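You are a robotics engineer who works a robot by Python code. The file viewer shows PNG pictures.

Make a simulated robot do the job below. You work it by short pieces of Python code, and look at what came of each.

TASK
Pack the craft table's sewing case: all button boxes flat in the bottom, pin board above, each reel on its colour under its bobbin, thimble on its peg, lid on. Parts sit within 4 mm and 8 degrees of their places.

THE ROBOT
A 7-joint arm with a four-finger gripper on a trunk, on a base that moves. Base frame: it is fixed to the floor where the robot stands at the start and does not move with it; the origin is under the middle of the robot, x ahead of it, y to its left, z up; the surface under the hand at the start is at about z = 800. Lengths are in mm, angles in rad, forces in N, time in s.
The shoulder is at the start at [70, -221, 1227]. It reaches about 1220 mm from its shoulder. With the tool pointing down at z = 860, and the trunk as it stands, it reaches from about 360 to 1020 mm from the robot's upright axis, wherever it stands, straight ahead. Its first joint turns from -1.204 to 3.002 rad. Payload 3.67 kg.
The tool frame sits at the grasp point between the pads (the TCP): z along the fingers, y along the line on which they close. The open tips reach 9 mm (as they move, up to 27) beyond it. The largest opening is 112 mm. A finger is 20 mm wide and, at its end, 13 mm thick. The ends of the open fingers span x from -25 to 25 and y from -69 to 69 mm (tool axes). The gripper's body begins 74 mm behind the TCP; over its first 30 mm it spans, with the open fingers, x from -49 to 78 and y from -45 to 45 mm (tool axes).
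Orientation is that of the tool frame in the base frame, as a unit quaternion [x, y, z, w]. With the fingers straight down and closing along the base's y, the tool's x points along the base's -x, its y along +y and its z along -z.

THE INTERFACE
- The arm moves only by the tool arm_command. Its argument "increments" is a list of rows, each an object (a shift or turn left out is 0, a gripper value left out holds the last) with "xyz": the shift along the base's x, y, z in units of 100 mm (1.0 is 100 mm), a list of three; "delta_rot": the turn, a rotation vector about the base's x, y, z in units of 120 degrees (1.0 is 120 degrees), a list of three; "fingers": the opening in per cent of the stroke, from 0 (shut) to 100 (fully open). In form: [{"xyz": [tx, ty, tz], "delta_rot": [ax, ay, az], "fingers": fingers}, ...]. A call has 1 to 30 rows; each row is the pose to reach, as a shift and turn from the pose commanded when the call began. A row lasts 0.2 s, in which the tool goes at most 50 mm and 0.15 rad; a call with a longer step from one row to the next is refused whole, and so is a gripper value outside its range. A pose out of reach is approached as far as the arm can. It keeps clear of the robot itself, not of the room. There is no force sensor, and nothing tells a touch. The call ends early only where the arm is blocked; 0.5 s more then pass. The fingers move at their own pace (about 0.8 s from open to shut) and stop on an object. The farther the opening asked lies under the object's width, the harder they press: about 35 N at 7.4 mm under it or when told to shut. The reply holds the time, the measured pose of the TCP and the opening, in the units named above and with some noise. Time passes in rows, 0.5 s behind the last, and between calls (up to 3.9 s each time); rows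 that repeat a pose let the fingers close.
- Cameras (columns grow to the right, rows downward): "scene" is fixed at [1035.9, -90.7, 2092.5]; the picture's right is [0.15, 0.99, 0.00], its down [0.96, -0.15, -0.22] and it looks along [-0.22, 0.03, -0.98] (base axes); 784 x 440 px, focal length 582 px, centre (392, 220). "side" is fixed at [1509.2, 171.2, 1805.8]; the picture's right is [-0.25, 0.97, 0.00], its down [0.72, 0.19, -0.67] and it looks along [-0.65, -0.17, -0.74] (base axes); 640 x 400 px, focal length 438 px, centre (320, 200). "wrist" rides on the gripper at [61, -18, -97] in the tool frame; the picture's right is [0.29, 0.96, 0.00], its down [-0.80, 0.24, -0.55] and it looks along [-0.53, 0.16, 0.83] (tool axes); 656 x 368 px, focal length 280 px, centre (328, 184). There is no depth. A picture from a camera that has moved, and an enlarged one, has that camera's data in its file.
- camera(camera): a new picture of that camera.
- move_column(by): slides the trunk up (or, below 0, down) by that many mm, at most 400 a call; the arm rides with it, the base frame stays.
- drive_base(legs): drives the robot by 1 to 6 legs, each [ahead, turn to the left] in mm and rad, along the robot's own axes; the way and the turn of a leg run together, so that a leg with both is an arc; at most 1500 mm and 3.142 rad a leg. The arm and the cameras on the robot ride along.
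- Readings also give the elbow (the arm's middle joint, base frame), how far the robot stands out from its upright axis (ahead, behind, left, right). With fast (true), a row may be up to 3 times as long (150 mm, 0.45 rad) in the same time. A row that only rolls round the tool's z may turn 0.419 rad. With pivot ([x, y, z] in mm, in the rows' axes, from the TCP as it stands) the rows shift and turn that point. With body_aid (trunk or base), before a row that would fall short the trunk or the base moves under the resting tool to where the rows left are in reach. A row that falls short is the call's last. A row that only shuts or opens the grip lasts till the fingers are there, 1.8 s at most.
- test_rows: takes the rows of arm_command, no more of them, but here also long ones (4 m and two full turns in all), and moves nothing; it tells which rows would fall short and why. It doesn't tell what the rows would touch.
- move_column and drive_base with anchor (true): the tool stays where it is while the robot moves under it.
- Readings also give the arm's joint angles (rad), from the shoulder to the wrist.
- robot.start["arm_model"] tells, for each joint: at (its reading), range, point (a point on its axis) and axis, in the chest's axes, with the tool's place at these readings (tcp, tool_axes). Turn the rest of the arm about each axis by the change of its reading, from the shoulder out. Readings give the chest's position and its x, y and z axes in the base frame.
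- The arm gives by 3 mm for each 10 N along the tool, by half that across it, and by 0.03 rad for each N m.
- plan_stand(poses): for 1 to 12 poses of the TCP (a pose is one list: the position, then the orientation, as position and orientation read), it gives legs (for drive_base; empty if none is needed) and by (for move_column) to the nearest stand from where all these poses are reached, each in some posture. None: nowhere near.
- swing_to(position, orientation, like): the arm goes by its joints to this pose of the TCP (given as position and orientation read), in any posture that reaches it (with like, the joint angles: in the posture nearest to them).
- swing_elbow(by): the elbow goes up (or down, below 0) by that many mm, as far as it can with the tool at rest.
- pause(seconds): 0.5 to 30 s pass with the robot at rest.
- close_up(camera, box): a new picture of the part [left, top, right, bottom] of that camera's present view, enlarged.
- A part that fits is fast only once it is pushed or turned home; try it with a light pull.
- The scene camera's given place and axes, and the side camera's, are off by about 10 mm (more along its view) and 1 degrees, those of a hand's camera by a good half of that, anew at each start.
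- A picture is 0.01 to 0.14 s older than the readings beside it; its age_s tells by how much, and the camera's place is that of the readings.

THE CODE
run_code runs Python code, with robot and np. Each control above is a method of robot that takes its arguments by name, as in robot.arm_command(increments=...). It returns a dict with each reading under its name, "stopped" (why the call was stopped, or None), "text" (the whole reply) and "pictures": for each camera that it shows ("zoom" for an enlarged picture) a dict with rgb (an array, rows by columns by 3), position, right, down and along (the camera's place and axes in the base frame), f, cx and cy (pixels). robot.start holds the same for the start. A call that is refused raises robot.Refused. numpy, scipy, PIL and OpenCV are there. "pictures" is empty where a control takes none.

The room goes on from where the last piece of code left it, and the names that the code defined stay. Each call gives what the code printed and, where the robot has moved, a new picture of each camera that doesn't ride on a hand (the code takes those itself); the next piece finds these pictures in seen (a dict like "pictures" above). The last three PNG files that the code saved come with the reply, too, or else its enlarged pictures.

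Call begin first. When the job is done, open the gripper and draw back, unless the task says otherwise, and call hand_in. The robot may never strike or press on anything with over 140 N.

Request:
begin()

```text
The code runs in /workdir/runs/start0.
clock: 0.0
position: [576.3, -267.7, 1081.2]
orientation: [0.0, 1.0, 0.0, 0.002]
finger_gap: 111.8
joint angles: [2.761, 0.241, 0.04, 2.213, -0.44, -0.592, 0.318]
elbow: [288.3, -343.9, 1684.1]
trunk travel left (down, up): [-675.0, 165.0]
robot x, y, heading: [-4.2, -0.6, 0.005]
stands out: [643.0, 280.0, 300.0, 418.0]
chest position: [0.7, -0.5, 1226.7]
chest axes: [[1.0, 0.0, -0.0001], [0.0, 1.0, 0.0004], [0.0001, -0.0004, 1.0]]
at 0 s; pictures: scene, side
```

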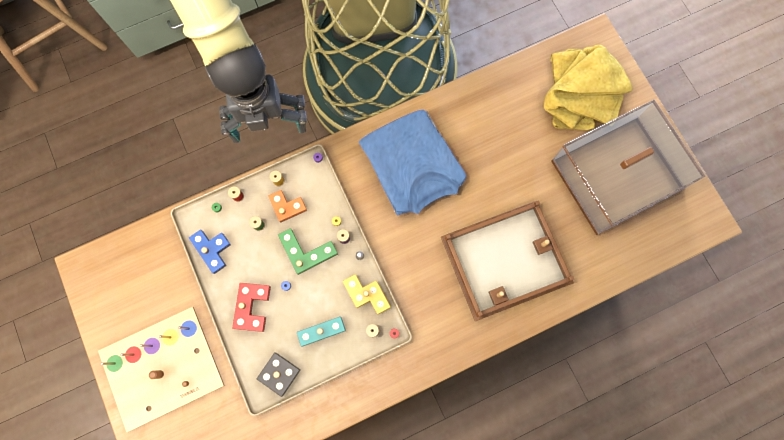

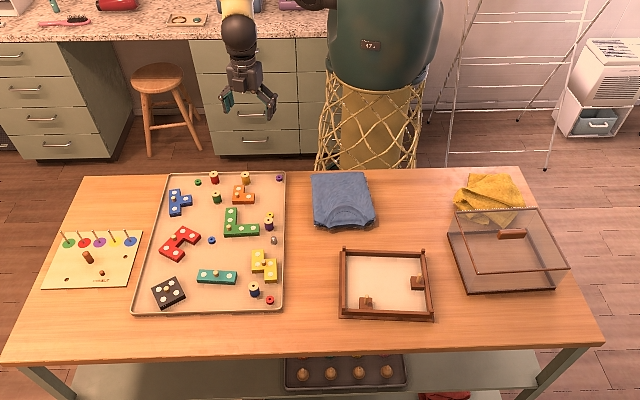

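```python
print(robot.start.keys())
print(robot.start['arm_model'])
print(robot.start['text'])
import PIL.Image as I
def save(p,name):
    I.fromarray(np.asarray(p['rgb']).astype('uint8')).save(name)
r=robot.close_up(camera='scene',box=[160,130,430,420]);print(r['text']); z1=r['pictures']['zoom']; save(z1,'a.png'); print({k:v for k,v in z1.items() if k!='rgb'}, z1['rgb'].shape)
r=robot.close_up(camera='scene',box=[430,185,590,330]); z2=r['pictures']['zoom']; save(z2,'b.png')
r=robot.close_up(camera='scene',box=[85,295,235,440]); z3=r['pictures']['zoom']; save(z3,'c.png')
```

```text
dict_keys(['stopped', 'text', 'clock', 'position', 'orientation', 'finger_gap', 'joint angles', 'elbow', 'trunk travel left (down, up)', 'robot x, y, heading', 'stands out', 'chest position', 'chest axes', 'pictures', 'arm_model'])
{'at': [2.76146, 0.24086, 0.03927, 2.21238, -0.43912, -0.59114, 0.318], 'range': [[-1.15192, 2.96706], [-0.40143, 2.56563], [-2.56563, 2.56563], [0.03491, 2.51327], [-2.86234, 2.86234], [-2.00713, 2.00713], [-3.00197, 3.00197]], 'point': [[69.8, -135.7, 0.1], [69.8, -221.0, 0.2], [126.0, -258.2, 140.9], [291.2, -343.6, 455.9], [403.6, -323.1, 347.0], [576.8, -266.6, 76.2], [576.9, -266.7, 21.2]], 'axis': [[0.0, -1.0, 0.0004], [0.9287, -0.0001, -0.3709], [0.3602, -0.2383, 0.9019], [0.0519, 0.9705, 0.2356], [0.5306, 0.1731, -0.8298], [0.3128, -0.9498, 0.0019], [0.0015, -0.0015, -1.0]], 'slides': [False, False, False, False, False, False, False], 'tcp': [577.1, -266.9, -145.3], 'tool_axes': [[-1.0, -0.0002, -0.0015], [-0.0002, 1.0, -0.0015], [0.0015, -0.0015, -1.0]]}
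clock: 0.0
position: [576.3, -267.7, 1081.2]
orientation: [0.0, 1.0, 0.0, 0.002]
finger_gap: 111.8
joint angles: [2.761, 0.241, 0.04, 2.213, -0.44, -0.592, 0.318]
elbow: [288.3, -343.9, 1684.1]
trunk travel left (down, up): [-675.0, 165.0]
robot x, y, heading: [-4.2, -0.6, 0.005]
stands out: [643.0, 280.0, 300.0, 418.0]
chest position: [0.7, -0.5, 1226.7]
chest axes: [[1.0, 0.0, -0.0001], [0.0, 1.0, 0.0004], [0.0001, -0.0004, 1.0]]
1.52 times; it has an f, cx and cy of its own
{'position': array([1035.9,  -90.7, 2092.5]), 'right': array([0.1502, 0.9887, 0.    ]), 'down': array([ 0.9644, -0.1465, -0.2203]), 'along': array([-0.2178,  0.0331, -0.9754]), 'f': 883.7, 'cx': 539.2, 'cy': 136.6, 'age_s': 0.1} (440, 784, 3)
at 0 s; pictures: a.png, b.png, c.png
```

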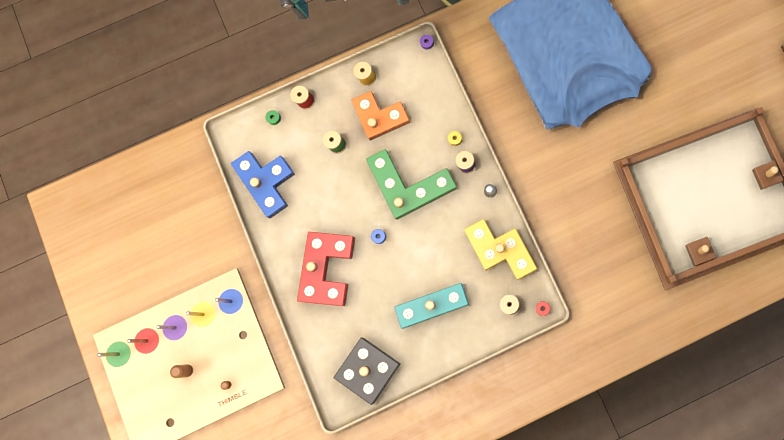

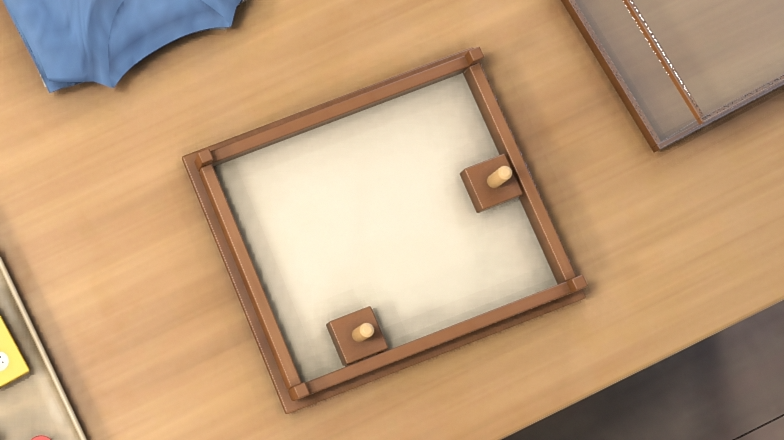

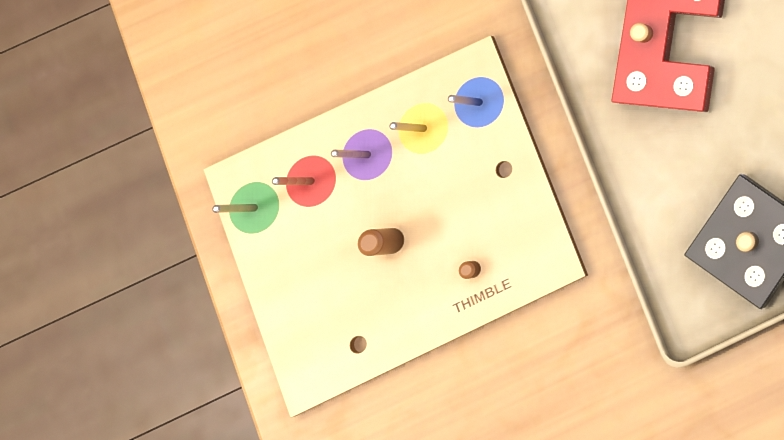

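```python
r=robot.close_up(camera='side',box=[130,165,295,320]); save(r['pictures']['zoom'],'a.png')
r=robot.close_up(camera='side',box=[325,190,580,335]); save(r['pictures']['zoom'],'b.png')
r=robot.close_up(camera='side',box=[35,215,155,300]); save(r['pictures']['zoom'],'c.png')
```

```text
at 0 s; pictures: a.png, b.png, c.png
```

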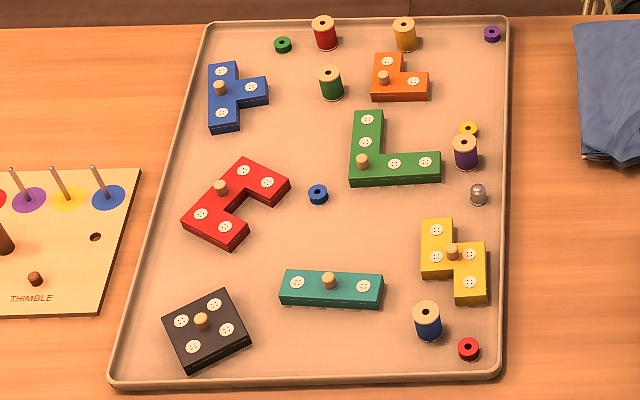

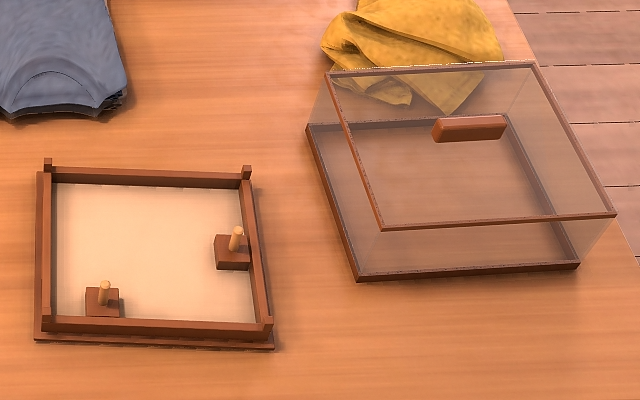

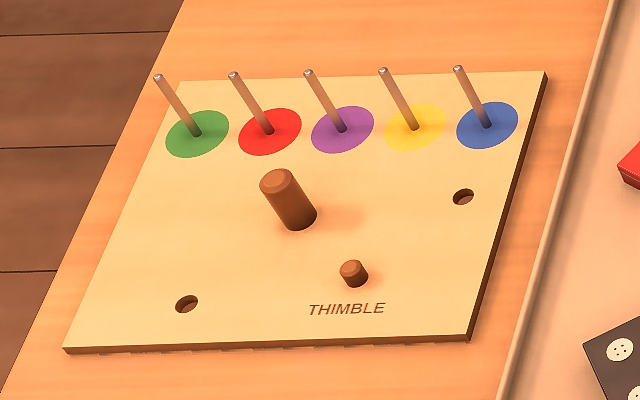

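```python
r=robot.close_up(camera='scene',box=[540,90,720,245]); save(r['pictures']['zoom'],'a.png')
r=robot.close_up(camera='side',box=[195,40,305,135]); save(r['pictures']['zoom'],'b.png')
r=robot.camera(camera='wrist'); save(r['pictures']['wrist'],'c.png'); print(r['text']); print({k:v for k,v in r['pictures']['wrist'].items() if k!='rgb'})
```

```text
taken
{'position': array([ 516.1, -286.7, 1177.5]), 'right': array([-0.2862,  0.9581, -0.0018]), 'down': array([0.7966, 0.239 , 0.5552]), 'along': array([ 0.5324,  0.1576, -0.8317]), 'f': 279.9, 'cx': 328.0, 'cy': 184.0, 'age_s': 0.109}
at 0 s; pictures: a.png, b.png, c.png
```

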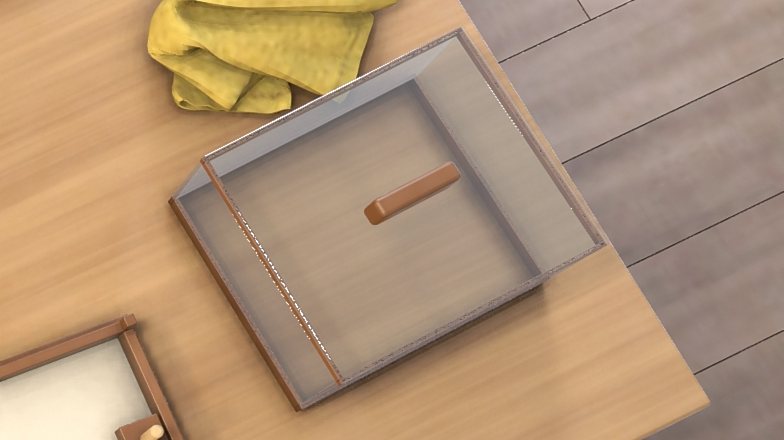

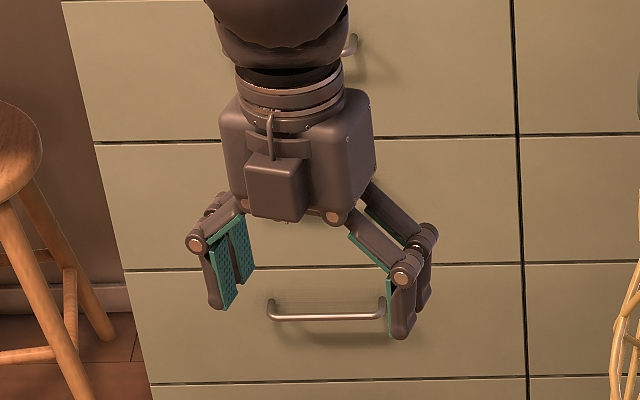

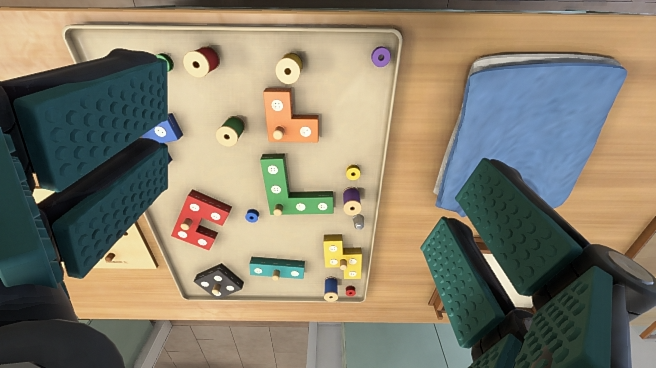

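```python
import time, cv2
from scipy.spatial.transform import Rotation as Rot
from scipy.optimize import least_squares
np.set_printoptions(precision=2,suppress=True,linewidth=160)
def ray(p,u,v):
    d=np.array(p['along'])+np.array(p['right'])*(u-p['cx'])/p['f']+np.array(p['down'])*(v-p['cy'])/p['f']
    return np.array(p['position'],float),d/np.linalg.norm(d)
def onz(p,u,v,z):
    o,d=ray(p,u,v); return o+d*(z-o[2])/d[2]
def proj(p,X):
    X=np.asarray(X,float)-p['position']; a=X@np.array(p['along'])
    return np.stack([p['cx']+p['f']*(X@np.array(p['right']))/a,p['cy']+p['f']*(X@np.array(p['down']))/a],-1)
def tri(obs):
    A=np.zeros((3,3));b=np.zeros(3)
    for p,u,v in obs:
        o,d=ray(p,u,v);M=np.eye(3)-np.outer(d,d);A+=M;b+=M@o
    X=np.linalg.solve(A,b)
    return X,[np.round(proj(p,X)-[u,v],1) for p,u,v in obs]
S0=robot.start['pictures']['scene'];D0=robot.start['pictures']['side']
for n,a,b in [('tableFL',(55,258),(80,177)),('tableFR',(605,15),(522,167)),('tableR2',(741,231),(604,343)),('case1',(442,237),(340,256)),('case2',(476,319),(339,318)),('case3',(574,282),(434,322)),('tray',(171,208),(165,173)),('tray',(322,144),(286,171)),('tray',(412,341),(283,312)),('tray',(252,414),(131,317)),('board',(194,308),(142,230)),('board',(224,386),(127,287))]:
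    print(n,tri([(S0,*a),(D0,*b)]),onz(S0,*a,800),onz(D0,*b,800))
```

```text
tableFL (array([ 730.06, -816.84,  806.02]), [array([-5.9,  4.6]), array([ 5.2, -0.5])]) [ 720.16 -807.04  800.  ] [ 731.81 -837.73  800.  ]
tableFR (array([308.27, 555.28, 791.45]), [array([-0.2,  0.1]), array([ 0.2, -0.1])]) [312.78 551.71 800.  ] [318.85 551.42 800.  ]
tableR2 (array([891.57, 730.45, 785.79]), [array([-3.8,  1.4]), array([ 3.8, -0.6])]) [891.31 731.07 800.  ] [904.16 713.56 800.  ]
case1 (array([804.27,  53.04, 784.48]), [array([-3. ,  2.1]), array([ 2.9, -0.8])]) [803.22  58.98 800.  ] [819.53  47.57 800.  ]
case2 (array([998.43,  94.12, 801.71]), [array([-3. ,  2.2]), array([ 3.2, -0.8])]) [994.81 101.73 800.  ] [1001.7   86.9  800. ]
case3 (array([950.63, 322.98, 803.53]), [array([-3.1,  1.7]), array([ 3.1, -0.8])]) [947.66 331.75 800.  ] [952.58 316.32 800.  ]
tray (array([ 660.28, -546.07,  826.65]), [array([-5.7,  4.5]), array([ 5.1, -0.8])]) [ 643.61 -542.09  800.  ] [ 645.03 -579.93  800.  ]
tray (array([ 554.  , -185.81,  822.8 ]), [array([-2.3,  1.7]), array([ 2. , -0.5])]) [ 542.05 -181.65  800.  ] [ 535.59 -199.76  800.  ]
tray (array([1022.34,  -48.06,  805.87]), [array([-1.4,  1.1]), array([ 1.6, -0.4])]) [1020.36  -44.36  800.  ] [1021.48  -52.83  800.  ]
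tray (array([1124.19, -411.03,  794.07]), [array([-2.9,  2.9]), array([ 3.5, -0.8])]) [1118.89 -402.95  800.  ] [1130.56 -414.84  800.  ]
board (array([ 885.51, -508.13,  820.52]), [array([-3.3,  2.8]), array([ 3.3, -0.5])]) [ 878.11 -507.36  800.  ] [ 876.68 -530.43  800.  ]
board (array([1056.83, -460.05,  806.96]), [array([-2.4,  2.3]), array([ 2.7, -0.5])]) [1053.02 -456.54  800.  ] [1056.91 -470.49  800.  ]
at 0 s; pictures: none, as the robot has not moved
```

```python
TH=0.298
def Rdown(yaw):  # yaw 0: closing along base y, camera toward the robot
    return Rot.from_euler('z',yaw)*Rot.from_quat([0,1,0,0])
def pose(x,y,z,yaw): return [x,y,z]+list(Rdown(yaw).as_quat())
P=[pose(1000,-590,850,TH),pose(1000,-590,1000,TH),pose(880,190,830,TH),pose(960,280,830,TH),pose(650,500,950,TH),pose(650,500,1100,TH),pose(570,-190,820,TH),pose(1050,-370,830,TH)]
print(robot.plan_stand(poses=P))
r=robot.arm_command(increments=[{'fingers':18}]); print(r['text']); print(r.keys(), r['pictures'].keys())
r=robot.camera(camera='wrist'); save(r['pictures']['wrist'],'a.png')
r=robot.close_up(camera='side',box=[205,60,295,135]); save(r['pictures']['zoom'],'b.png')
r=robot.close_up(camera='scene',box=[210,60,320,150]); save(r['pictures']['zoom'],'c.png')
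```

```text
{'stopped': None, 'text': 'legs: [[0.0, -1.107], [167.7, 0.0], [0.0, 2.154]]\nby: 100.0', 'legs': [[0.0, -1.107], [167.7, 0.0], [0.0, 2.154]], 'by': 100.0, 'pictures': {}}
clock: 0.9
position: [576.1, -267.9, 1081.4]
orientation: [0.0, 1.0, 0.0, 0.002]
finger_gap: 20.3
joint angles: [2.763, 0.241, 0.038, 2.213, -0.438, -0.592, 0.318]
elbow: [288.3, -343.9, 1684.1]
joints allow a turn about the tool's z of: [2.443, -4.014]
trunk travel left (down, up): [-675.0, 165.0]
robot x, y, heading: [-4.2, -0.6, 0.005]
stands out: [643.0, 280.0, 300.0, 418.0]
chest position: [0.8, -0.6, 1226.7]
chest axes: [[1.0, 0.0, -0.0002], [0.0, 1.0, 0.0004], [0.0002, -0.0004, 1.0]]
dict_keys(['stopped', 'text', 'clock', 'position', 'orientation', 'finger_gap', 'joint angles', 'elbow', "joints allow a turn about the tool's z of", 'trunk travel left (down, up)', 'robot x, y, heading', 'stands out', 'chest position', 'chest axes', 'pictures']) dict_keys([])
at 1 s; pictures: scene, side, a.png, b.png, c.png
```

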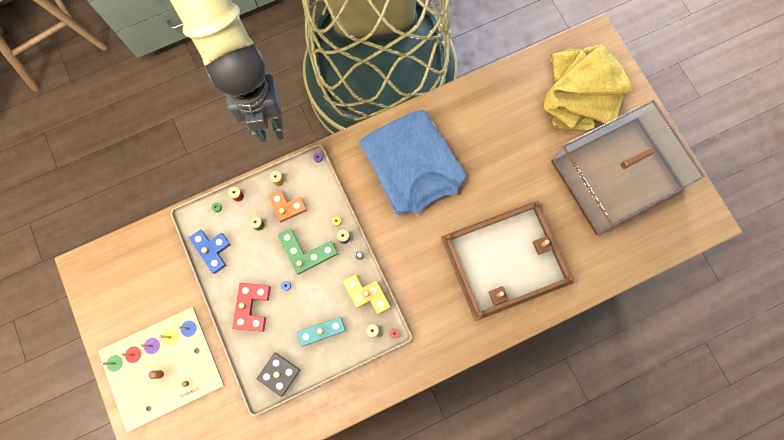

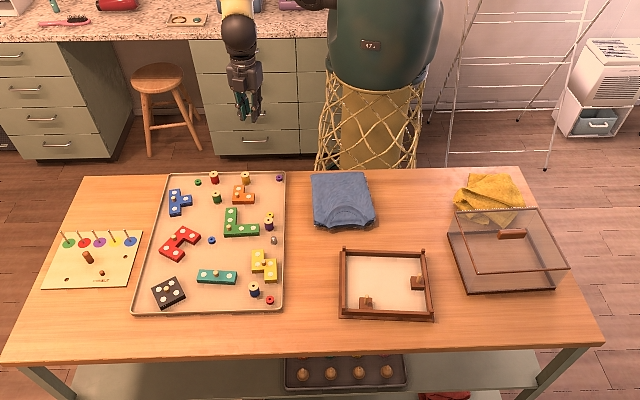

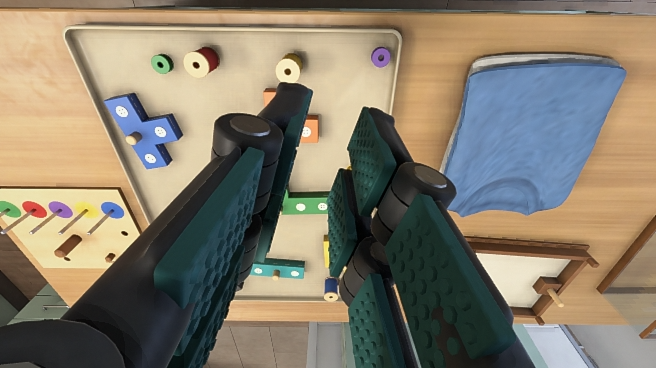

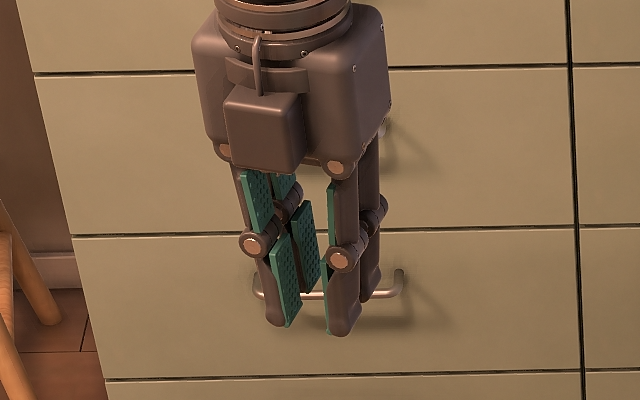

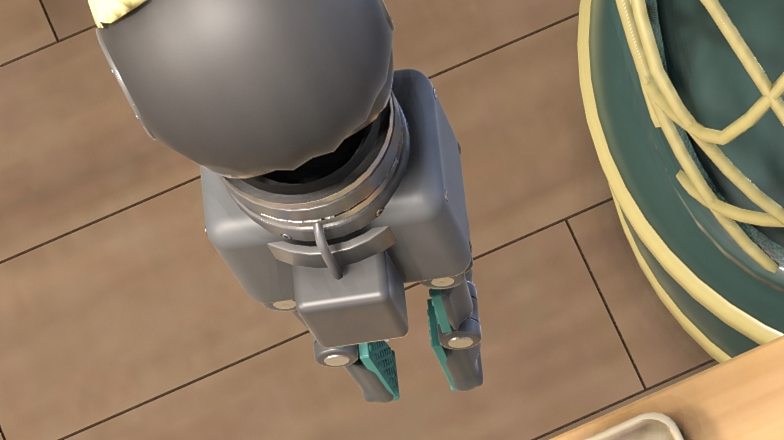

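```python
r=robot.drive_base(legs=[[0,-0.75],[85,0],[0,1.2]]); print(r['text'])
LAST=r
def cur(r=None):
    r=r or LAST
    return np.array(r['position'],float),Rot.from_quat(r['orientation'])
def test(poses):
    p0,R0=cur(); rows=[]
    for x,y,z,yaw in poses:
        rows.append({'xyz':list((np.array([x,y,z])-p0)/100),'delta_rot':list((Rdown(yaw)*R0.inv()).as_rotvec()/np.radians(120))})
    return robot.test_rows(increments=rows)['text']
print(test([(1000,-590,1000,TH),(1000,-590,850,TH),(1050,-370,830,TH),(570,-190,900,TH),(570,-190,830,TH),(880,190,1000,TH),(960,280,830,TH),(650,500,1100,TH),(650,500,950,TH)]))
```

```text
clock: 7.1
position: [697.5, -62.9, 1082.0]
orientation: [-0.211, 0.978, 0.001, 0.001]
finger_gap: 20.3
joint angles: [2.761, 0.241, 0.038, 2.213, -0.438, -0.59, 0.316]
elbow: [468.5, -251.4, 1682.3]
trunk travel left (down, up): [-675.0, 165.0]
robot x, y, heading: [59.1, -57.0, 0.429]
stands out: [643.0, 280.0, 300.0, 418.0]
chest position: [61.5, -58.0, 1227.6]
chest axes: [[0.9105, 0.4134, -0.0001], [-0.4134, 0.9105, 0.0005], [0.0003, -0.0004, 1.0]]
would fall short: row 4 (row 4: joint 4 at its end (1 is at the shoulder); short by 13.0 mm and 0.0 rad; another posture of the arm reaches the last pose; with body_aid the robot looks for a place from which the rows are in reach)
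at 7 s; pictures: scene, side
```

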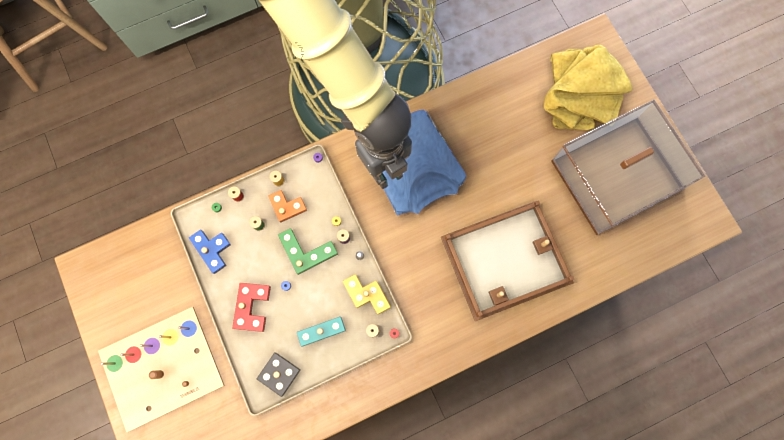

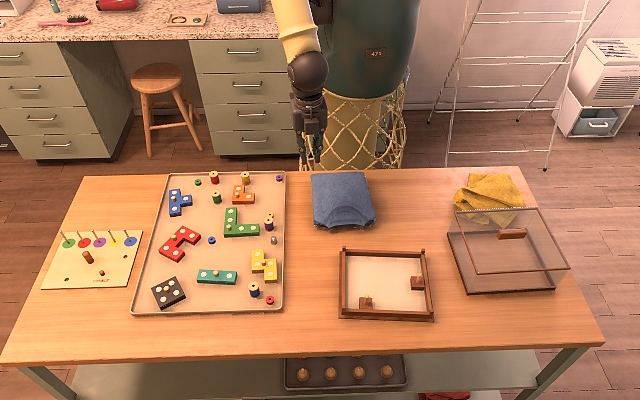

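```python
r=robot.move_column(by=70); LAST=r; print(r['text'])
print(test([(1000,-590,1000,TH),(1000,-590,850,TH),(1050,-370,830,TH),(570,-190,900,TH),(570,-190,830,TH),(880,190,1000,TH),(960,280,830,TH),(650,500,1100,TH),(650,500,950,TH)]))
np.set_printoptions(precision=4,suppress=True,linewidth=160)
for i in range(6):
    r=robot.pause(seconds=0.5); c=robot.camera(camera='wrist'); p=c['pictures']['wrist']
    print(r['position'],r['orientation'],r['finger_gap'],p['position'],p['right'],p['along'])
print(c.keys())
```

```text
clock: 8.5
position: [697.3, -63.1, 1150.8]
orientation: [-0.211, 0.978, 0.001, 0.001]
finger_gap: 20.3
joint angles: [2.761, 0.241, 0.038, 2.213, -0.438, -0.592, 0.316]
elbow: [469.1, -252.9, 1753.8]
trunk travel left (down, up): [-745.0, 95.0]
robot x, y, heading: [59.0, -57.0, 0.429]
stands out: [644.0, 280.0, 300.0, 418.0]
chest position: [62.0, -57.8, 1295.7]
chest axes: [[0.9108, 0.4128, -0.0003], [-0.4128, 0.9108, 0.0007], [0.0006, -0.0005, 1.0]]
every row is in reach
[697.3, -62.8, 1150.9] [-0.211, 0.978, 0.001, 0.001] 20.3 [ 649.3 -104.6 1246.4] [-0.6568  0.754  -0.0006] [ 0.4188  0.3642 -0.8318]
[697.3, -62.7, 1151.0] [-0.211, 0.978, 0.001, 0.001] 20.3 [ 649.3 -104.5 1246.5] [-0.6568  0.7541 -0.0007] [ 0.4188  0.3641 -0.8318]
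[697.3, -62.6, 1151.1] [-0.211, 0.978, 0.001, 0.001] 20.3 [ 649.3 -104.5 1246.5] [-0.6568  0.7541 -0.0007] [ 0.4188  0.364  -0.8318]
[697.3, -62.6, 1151.1] [-0.211, 0.978, 0.001, 0.001] 20.3 [ 649.3 -104.5 1246.5] [-0.6568  0.7541 -0.0007] [ 0.4189  0.364  -0.8318]
[697.3, -62.6, 1151.1] [-0.211, 0.978, 0.001, 0.001] 20.3 [ 649.3 -104.5 1246.5] [-0.6568  0.7541 -0.0007] [ 0.4189  0.364  -0.8318]
[697.3, -62.6, 1151.1] [-0.211, 0.978, 0.001, 0.001] 20.3 [ 649.3 -104.5 1246.5] [-0.6568  0.7541 -0.0007] [ 0.4188  0.364  -0.8318]
dict_keys(['stopped', 'text', 'taken', 'pictures'])
at 12 s; pictures: scene, side
```

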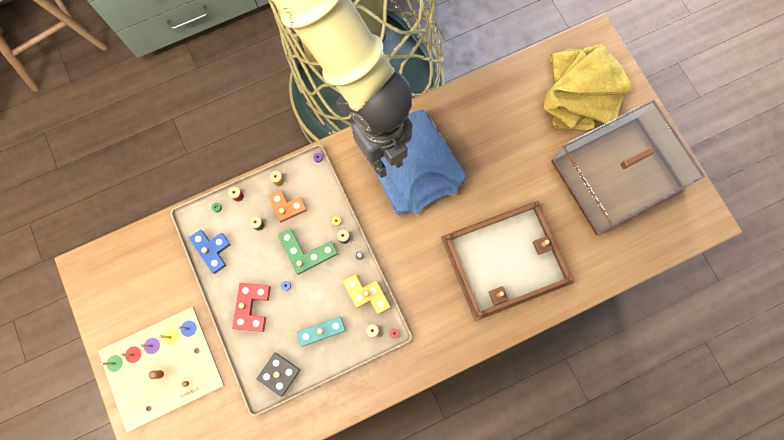

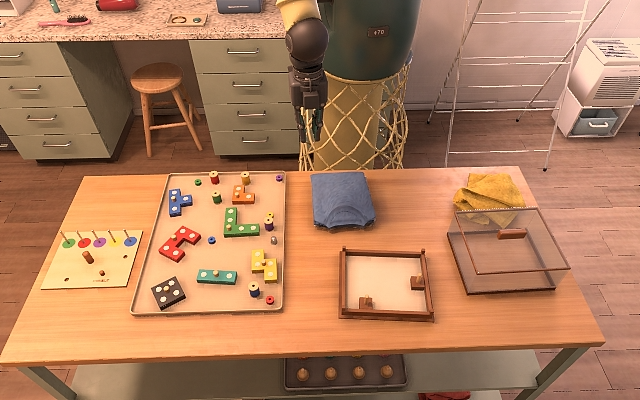

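```python
np.set_printoptions(precision=2,suppress=True,linewidth=160)
from scipy.spatial.transform import Slerp
import pickle
LAST=r
def rd():
    global LAST
    LAST=robot.pause(seconds=0.5); return cur()
def rows_for(dp,dR,step=40.,astep=0.13,fingers=None,minrows=1):
    rv=dR.as_rotvec()
    n=max(minrows,int(np.ceil(max(np.linalg.norm(dp)/step,np.linalg.norm(rv)/astep))))
    return n,rv
def rel(dp,rv=np.zeros(3),step=40.,astep=0.13,fingers=None,ease=True,hold=0):
    """shift/turn from the commanded pose, in straight line, split in calls"""
    global LAST
    dp=np.asarray(dp,float); rv=np.asarray(rv,float)
    n=max(1,int(np.ceil(max(np.linalg.norm(dp)/step,np.linalg.norm(rv)/astep))))
    w=np.ones(n)
    if ease and n>=2: w=np.r_[0.35,0.7,np.ones(n-1),0.7,0.35,0.12]
    s=np.cumsum(w)/w.sum(); s=np.r_[s,np.ones(hold)]
    s0=0
    while len(s):
        ch=s[:30]; s=s[30:]
        rows=[]
        for t in ch:
            row={'xyz':[float(a) for a in dp*(t-s0)/100],'delta_rot':[float(a) for a in rv*(t-s0)/np.radians(120)]}
            if fingers is not None: row['fingers']=float(fingers)
            rows.append(row)
        LAST=robot.arm_command(increments=rows); s0=ch[-1]
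        if LAST['stopped']:
            print('STOPPED',LAST['text']); raise RuntimeError('stopped')
    return LAST
def goto(p,R=None,step=40.,fingers=None,fix=0,astep=0.13,tol=0.25):
    p=np.asarray(p,float); p0,R0=cur()
    if R is None: R=R0
    if np.isscalar(R): R=Rdown(R)
    rel(p-p0,(R*R0.inv()).as_rotvec(),step,astep,fingers)
    for i in range(fix):
        p0,R0=rd(); e=p-p0; er=(R*R0.inv()).as_rotvec()
        if np.abs(e).max()<tol and np.linalg.norm(er)<0.003: break
        if np.linalg.norm(e)>6: print('large error',e); break
        rel(e,er)
    return cur()
def grip(mm):
    global LAST
    LAST=robot.arm_command(increments=[{'fingers':float(np.clip(mm/111.8*100,0,100))}]); return LAST['finger_gap']
def wpic(box=None):
    if box is None: p=robot.camera(camera='wrist')['pictures']['wrist']
    else: p=robot.close_up(camera='wrist',box=[float(b) for b in box])['pictures']['zoom']
    p=dict(p); p['tcp']=np.array(LAST['position']); p['q']=np.array(LAST['orientation']); p['gap']=LAST['finger_gap']; p['J']=LAST['joint angles']
    return p
NU=np.array([np.cos(TH),np.sin(TH),0]);NV=np.array([-np.sin(TH),np.cos(TH),0])
t=time.time()
goto([740,-330,1000],TH,fingers=100); print(rd(), LAST['joint angles'],time.time()-t)
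t=time.time();p=wpic(); save(p,'a.png'); print(time.time()-t)
t=time.time();z=wpic([218,0,437,123]); save(z,'b.png'); print(time.time()-t,{k:v for k,v in z.items() if k!='rgb'},z['rgb'].shape)
r=robot.close_up(camera='side',box=[355,15,400,45]); save(r['pictures']['zoom'],'c.png')
```

```text
(array([ 740.4, -329.9,  999.8]), Rotation.from_matrix(array([[-0.96, -0.29, -0.  ],
                            [-0.29,  0.96, -0.  ],
                            [ 0.  , -0.  , -1.  ]]))) [2.628, 0.539, -0.421, 2.157, -0.648, -0.351, 0.103] 4.5929882526397705
1.573765516281128
1.181467056274414 {'position': array([ 687.7, -366.1, 1095. ]), 'right': array([-0.56,  0.83,  0.  ]), 'down': array([0.69, 0.46, 0.55]), 'along': array([ 0.46,  0.31, -0.83]), 'f': 837.5, 'cx': 329.5, 'cy': 550.5, 'age_s': 0.11, 'tcp': array([ 740.4, -329.9,  999.8]), 'q': array([-0.15,  0.99, -0.  , -0.  ]), 'gap': 112.1, 'J': [2.628, 0.539, -0.421, 2.157, -0.648, -0.351, 0.103]} (368, 656, 3)
at 15 s; pictures: scene, side, a.png, b.png, c.png
```

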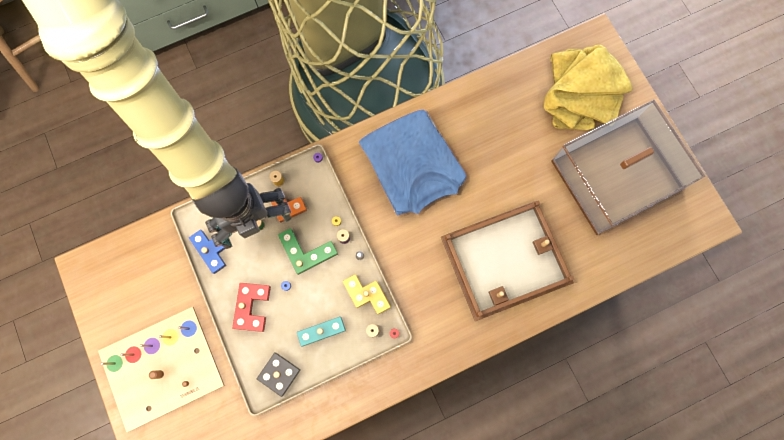

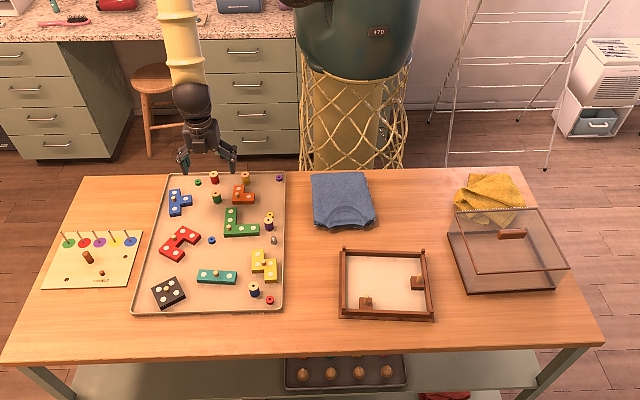

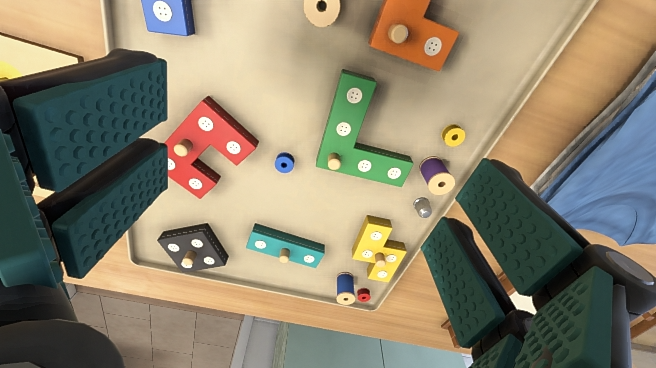

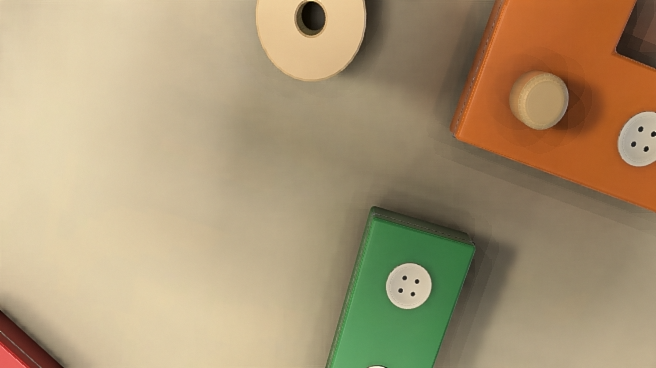

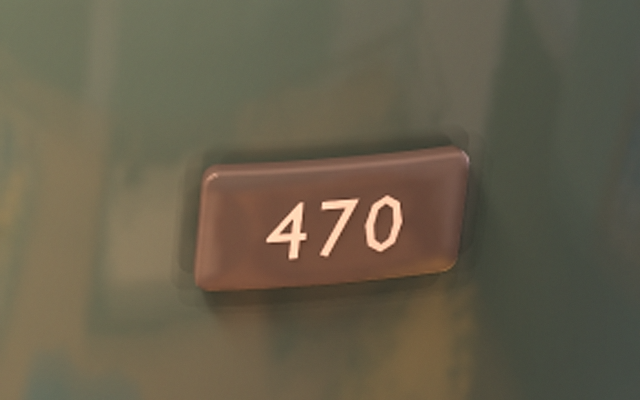

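```python
def mosaic(k=2,tiles=None):
    W,H=656,368; img=np.zeros((H*k,W*k,3),np.uint8); base=None
    for j in range(k):
        for i in range(k):
            if tiles is not None and (i,j) not in tiles: continue
            z=wpic([i*W/k,j*H/k,(i+1)*W/k,(j+1)*H/k])
            exp=(328*k-i*W,184*k-j*H)
            if abs(z['cx']-exp[0])>0.2 or abs(z['cy']-exp[1])>0.2: print('tile off',i,j,z['cx'],z['cy'],exp)
            img[j*H:(j+1)*H,i*W:(i+1)*W]=z['rgb']; base=base or z
    p=dict(base); p['rgb']=img; p['cx']=328.*k; p['cy']=184.*k
    return p
def look_pose(target,yaw,tx=0,ty=0,dist=270,px=(0,-0.2)):
    R=Rdown(yaw)*Rot.from_euler('xy',[tx,ty])
    al=np.array([-0.53,0.16,0.83]);dn=np.array([-0.80,0.24,-0.55]);rt=np.array([0.29,0.96,0])
    d=al+dn*px[1]+rt*px[0]; d/=np.linalg.norm(d)
    cam=np.array(target)-R.apply(d)*dist
    return cam-R.apply([61,-18,-97]),R
CAL=[]
tg=[820,-270,820]
for yaw,tx,ty,dist in [(TH,0,0,270),(TH,0,0.4,270),(TH,0.35,0,290),(TH,-0.35,0.1,270),(TH+1.4,0,0,270),(TH+1.4,0,0.35,260),(TH+2.8,0,0,270)]:
    p,R=look_pose(tg,yaw,tx,ty,dist); print(p)
    assert p[2]>935
    goto(p,R); rd(); rd(); CAL.append(mosaic(2)); print(LAST['position'],LAST['joint angles'],LAST.get("joints allow a turn about the tool's z of"))
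I.fromarray(np.vstack([np.hstack([c['rgb'][::2,::2] for c in CAL[i:i+2]]) for i in (0,2,4)])).save('a.png')
```

```text
[ 787.8  -292.18  972.71]
[787.1, -291.3, 973.8] [2.503, 0.532, -0.302, 2.049, -0.621, -0.372, 0.145] None
[ 847.46 -273.86  975.17]
[847.8, -274.2, 974.5] [2.299, 0.553, -0.105, 1.679, -0.48, -0.977, 0.047] None
[ 764.01 -239.5   985.61]
[764.6, -240.0, 986.8] [2.363, 0.037, -0.335, 2.152, -0.63, -0.232, 0.487] None
[ 816.45 -337.42  962.45]
[816.1, -337.7, 960.1] [2.571, 0.956, -0.206, 1.81, -0.531, -0.777, -0.136] None
[ 836.39 -305.5   972.71]
[836.8, -305.2, 974.3] [2.543, 0.874, -0.082, 1.929, -1.127, -0.705, -0.918] None
[ 828.33 -251.21  966.3 ]
[828.2, -252.6, 965.7] [2.368, 0.513, -0.044, 1.97, -1.248, -0.712, -0.557] None
[ 857.77 -259.88  972.71]
[857.5, -258.4, 972.1] [2.428, 0.939, 0.14, 1.881, -1.227, -0.834, -2.208] None
at 39 s; pictures: scene, side, a.png
```

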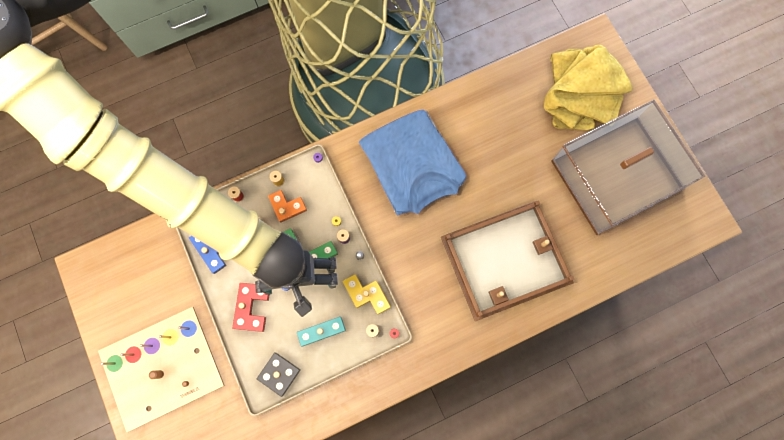

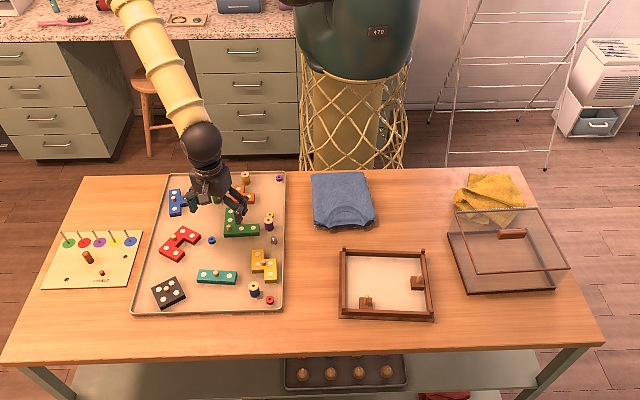

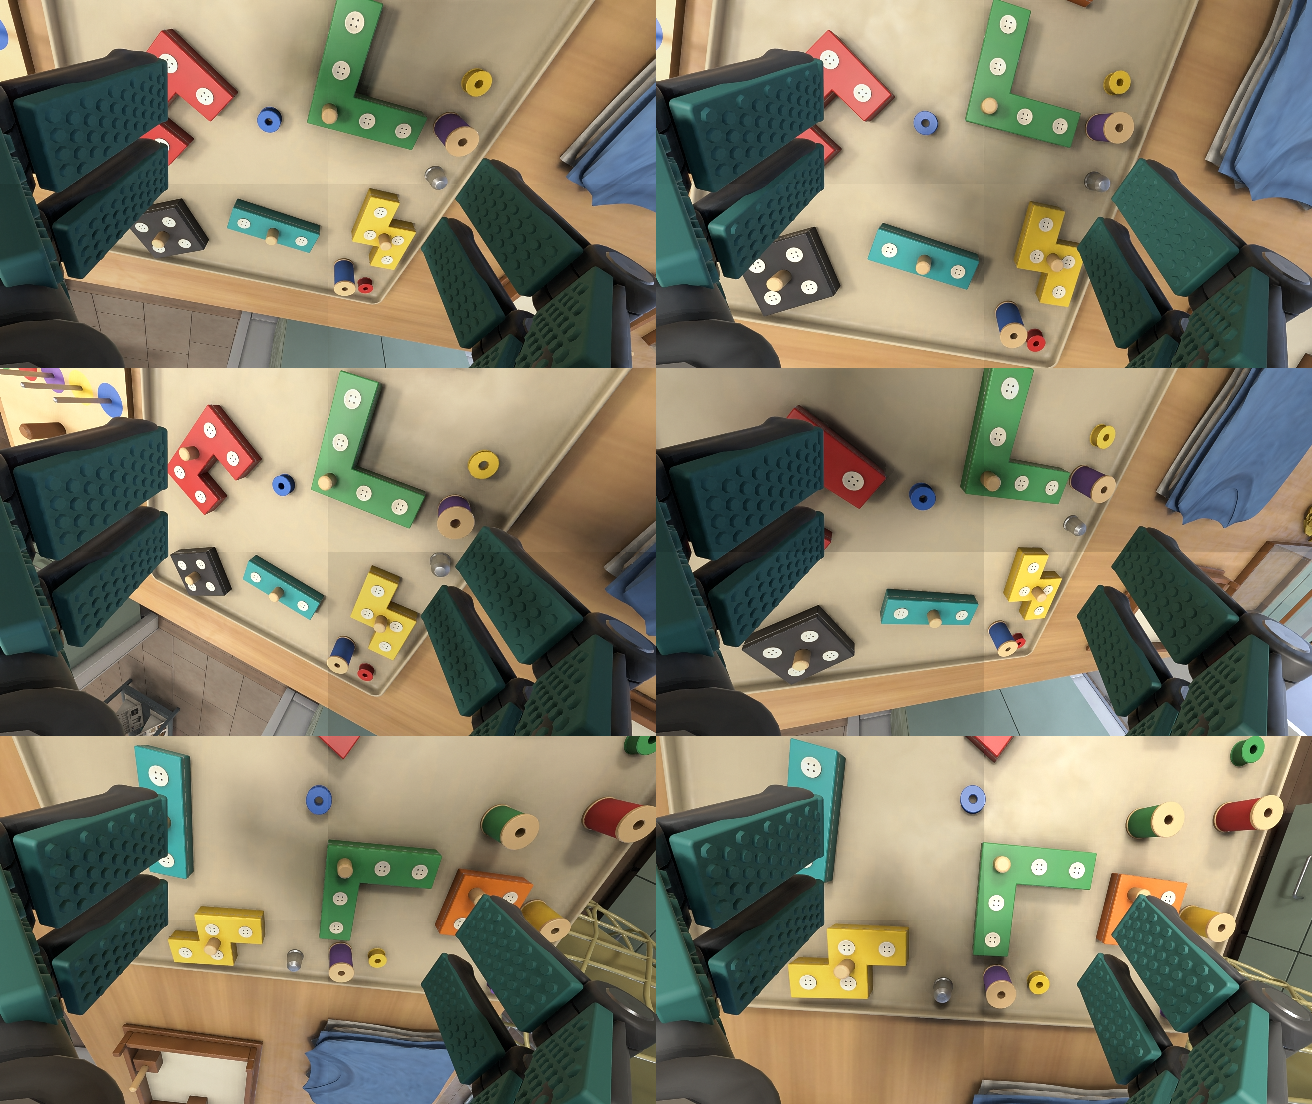

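```python
goto([820,-280,1000],TH+1.4); goto([820,-280,1000],TH)
for yaw,tx,ty,dist in [(TH-1.4,0,0,270),(TH-1.4,0,0.3,330),(TH,0,0.2,400)]:
    p,R=look_pose(tg,yaw,tx,ty,dist); print(p)
    assert p[2]>935
    goto(p,R); rd(); rd(); CAL.append(mosaic(2)); print(LAST['position'],LAST['joint angles'])
pickle.dump(CAL,open('cal.pkl','wb'))
def ortho(p,c,z,size=(200,200),res=0.25,yaw=TH):
    """top view: right = +v (left of robot), down = +u (away from robot). returns img and pixel->world fn"""
    eu=np.array([np.cos(yaw),np.sin(yaw),0]);ev=np.array([-np.sin(yaw),np.cos(yaw),0])
    w,h=int(size[0]/res),int(size[1]/res)
    c=np.array([c[0],c[1],z],float)
    def W(i,j): return c+np.multiply.outer((np.asarray(i)+0.5-w/2)*res,ev)+np.multiply.outer((np.asarray(j)+0.5-h/2)*res,eu)
    ii,jj=np.meshgrid(np.arange(w),np.arange(h))
    X=W(ii,jj); uv=proj(p,X)-0.5
    bad=((X-p['position'])@np.array(p['along']))<1; uv[bad]=-10
    img=cv2.remap(np.asarray(p['rgb']),uv[...,0].astype('f4'),uv[...,1].astype('f4'),cv2.INTER_LINEAR)
    return img,W
def buttons(p,z=820,c=(820,-300),size=(460,560),res=0.4):
    img,W=ortho(p,c,z,size,res)
    f=img.astype(float); mn=f.min(2); mx=f.max(2)
    m=((mn>0.72*mx)&(mn>110)).astype('uint8')
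    m=cv2.morphologyEx(m,cv2.MORPH_OPEN,np.ones((3,3)))
    cs,h=cv2.findContours(m,cv2.RETR_CCOMP,cv2.CHAIN_APPROX_NONE)
    out=[]
    for k,cn in enumerate(cs):
        if h[0][k][3]>=0: continue
        A=cv2.contourArea(cn)*res*res
        if not 100<A<260 or len(cn)<10: continue
        (x,y),(a,b),an=cv2.fitEllipse(cn)
        if min(a,b)/max(a,b)<0.85 or abs(np.pi*a*b/4*res*res/A-1)>0.03: continue
        X=W(x,y); out.append((X,proj(p,X),np.sqrt(a*b)*res))
        cv2.circle(img,(int(x),int(y)),24,(255,0,255),2)
    return out,img
DET=[];ims=[]
for p in CAL:
    o,img=buttons(p); DET.append(o); ims.append(cv2.resize(img,None,fx=0.3,fy=0.3,interpolation=cv2.INTER_AREA)); print(len(o),np.round([a[2] for a in o],1))
I.fromarray(np.vstack([np.hstack(ims[:5]),np.hstack(ims[5:10])])).save('a.png')
```

```text
[ 792.67 -242.04  972.71]
[790.9, -242.6, 973.3] [2.398, 0.274, -0.349, 2.046, 0.147, -0.319, 0.949]
[ 805.89 -282.79 1036.37]
[807.4, -283.3, 1036.4] [2.566, 0.517, -0.389, 1.929, 0.096, -0.658, 0.848]
[ 800.22 -303.36 1104.31]
[799.9, -302.8, 1104.2] [2.686, 0.522, -0.284, 1.934, -0.504, -0.86, 0.04]
14 [15.2 15.1 15.1 14.3 15.3 15.3 14.2 14.1 14.4 14.6 14.7 14.7 14.7 14.9]
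15 [15.1 15.1 15.1 14.1 15.1 15.2 13.9 13.7 14.  14.7 14.6 14.9 14.9 15.2 15.1]
15 [15.6 15.5 15.5 14.3 15.3 15.4 14.3 14.2 14.4 14.8 14.7 14.7 14.7 15.  15. ]
14 [14.9 14.8 14.8 14.3 15.1 15.  14.2 13.6 14.4 14.2 14.7 15.  14.7 15. ]
8 [14.2 14.9 14.1 14.1 14.7 15.  14.6 14.7]
9 [14.4 15.  14.2 13.9 14.  15.4 15.1 15.5 15.3]
11 [14.1 14.7 14.8 14.7 14.8 14.7 14.8 14.8 14.8 13.8 13.8]
17 [15.8 15.9 15.7 14.7 15.4 15.5 14.5 14.5 14.5 15.  15.  15.  15.1 15.1 14.7 15.4 15.4]
21 [15.1 15.1 15.2 15.1 14.1 15.  15.1 14.  13.9 14.1 14.5 14.5 14.6 14.6 14.5 14.6 14.6 14.6 15.  13.9 14. ]
19 [14.9 14.8 14.9 14.9 13.6 15.  15.  13.2 13.3 13.3 14.4 14.3 14.5 14.5 14.2 14.1 14.6 14.8 13.7]
at 57 s; pictures: scene, side, a.png
```

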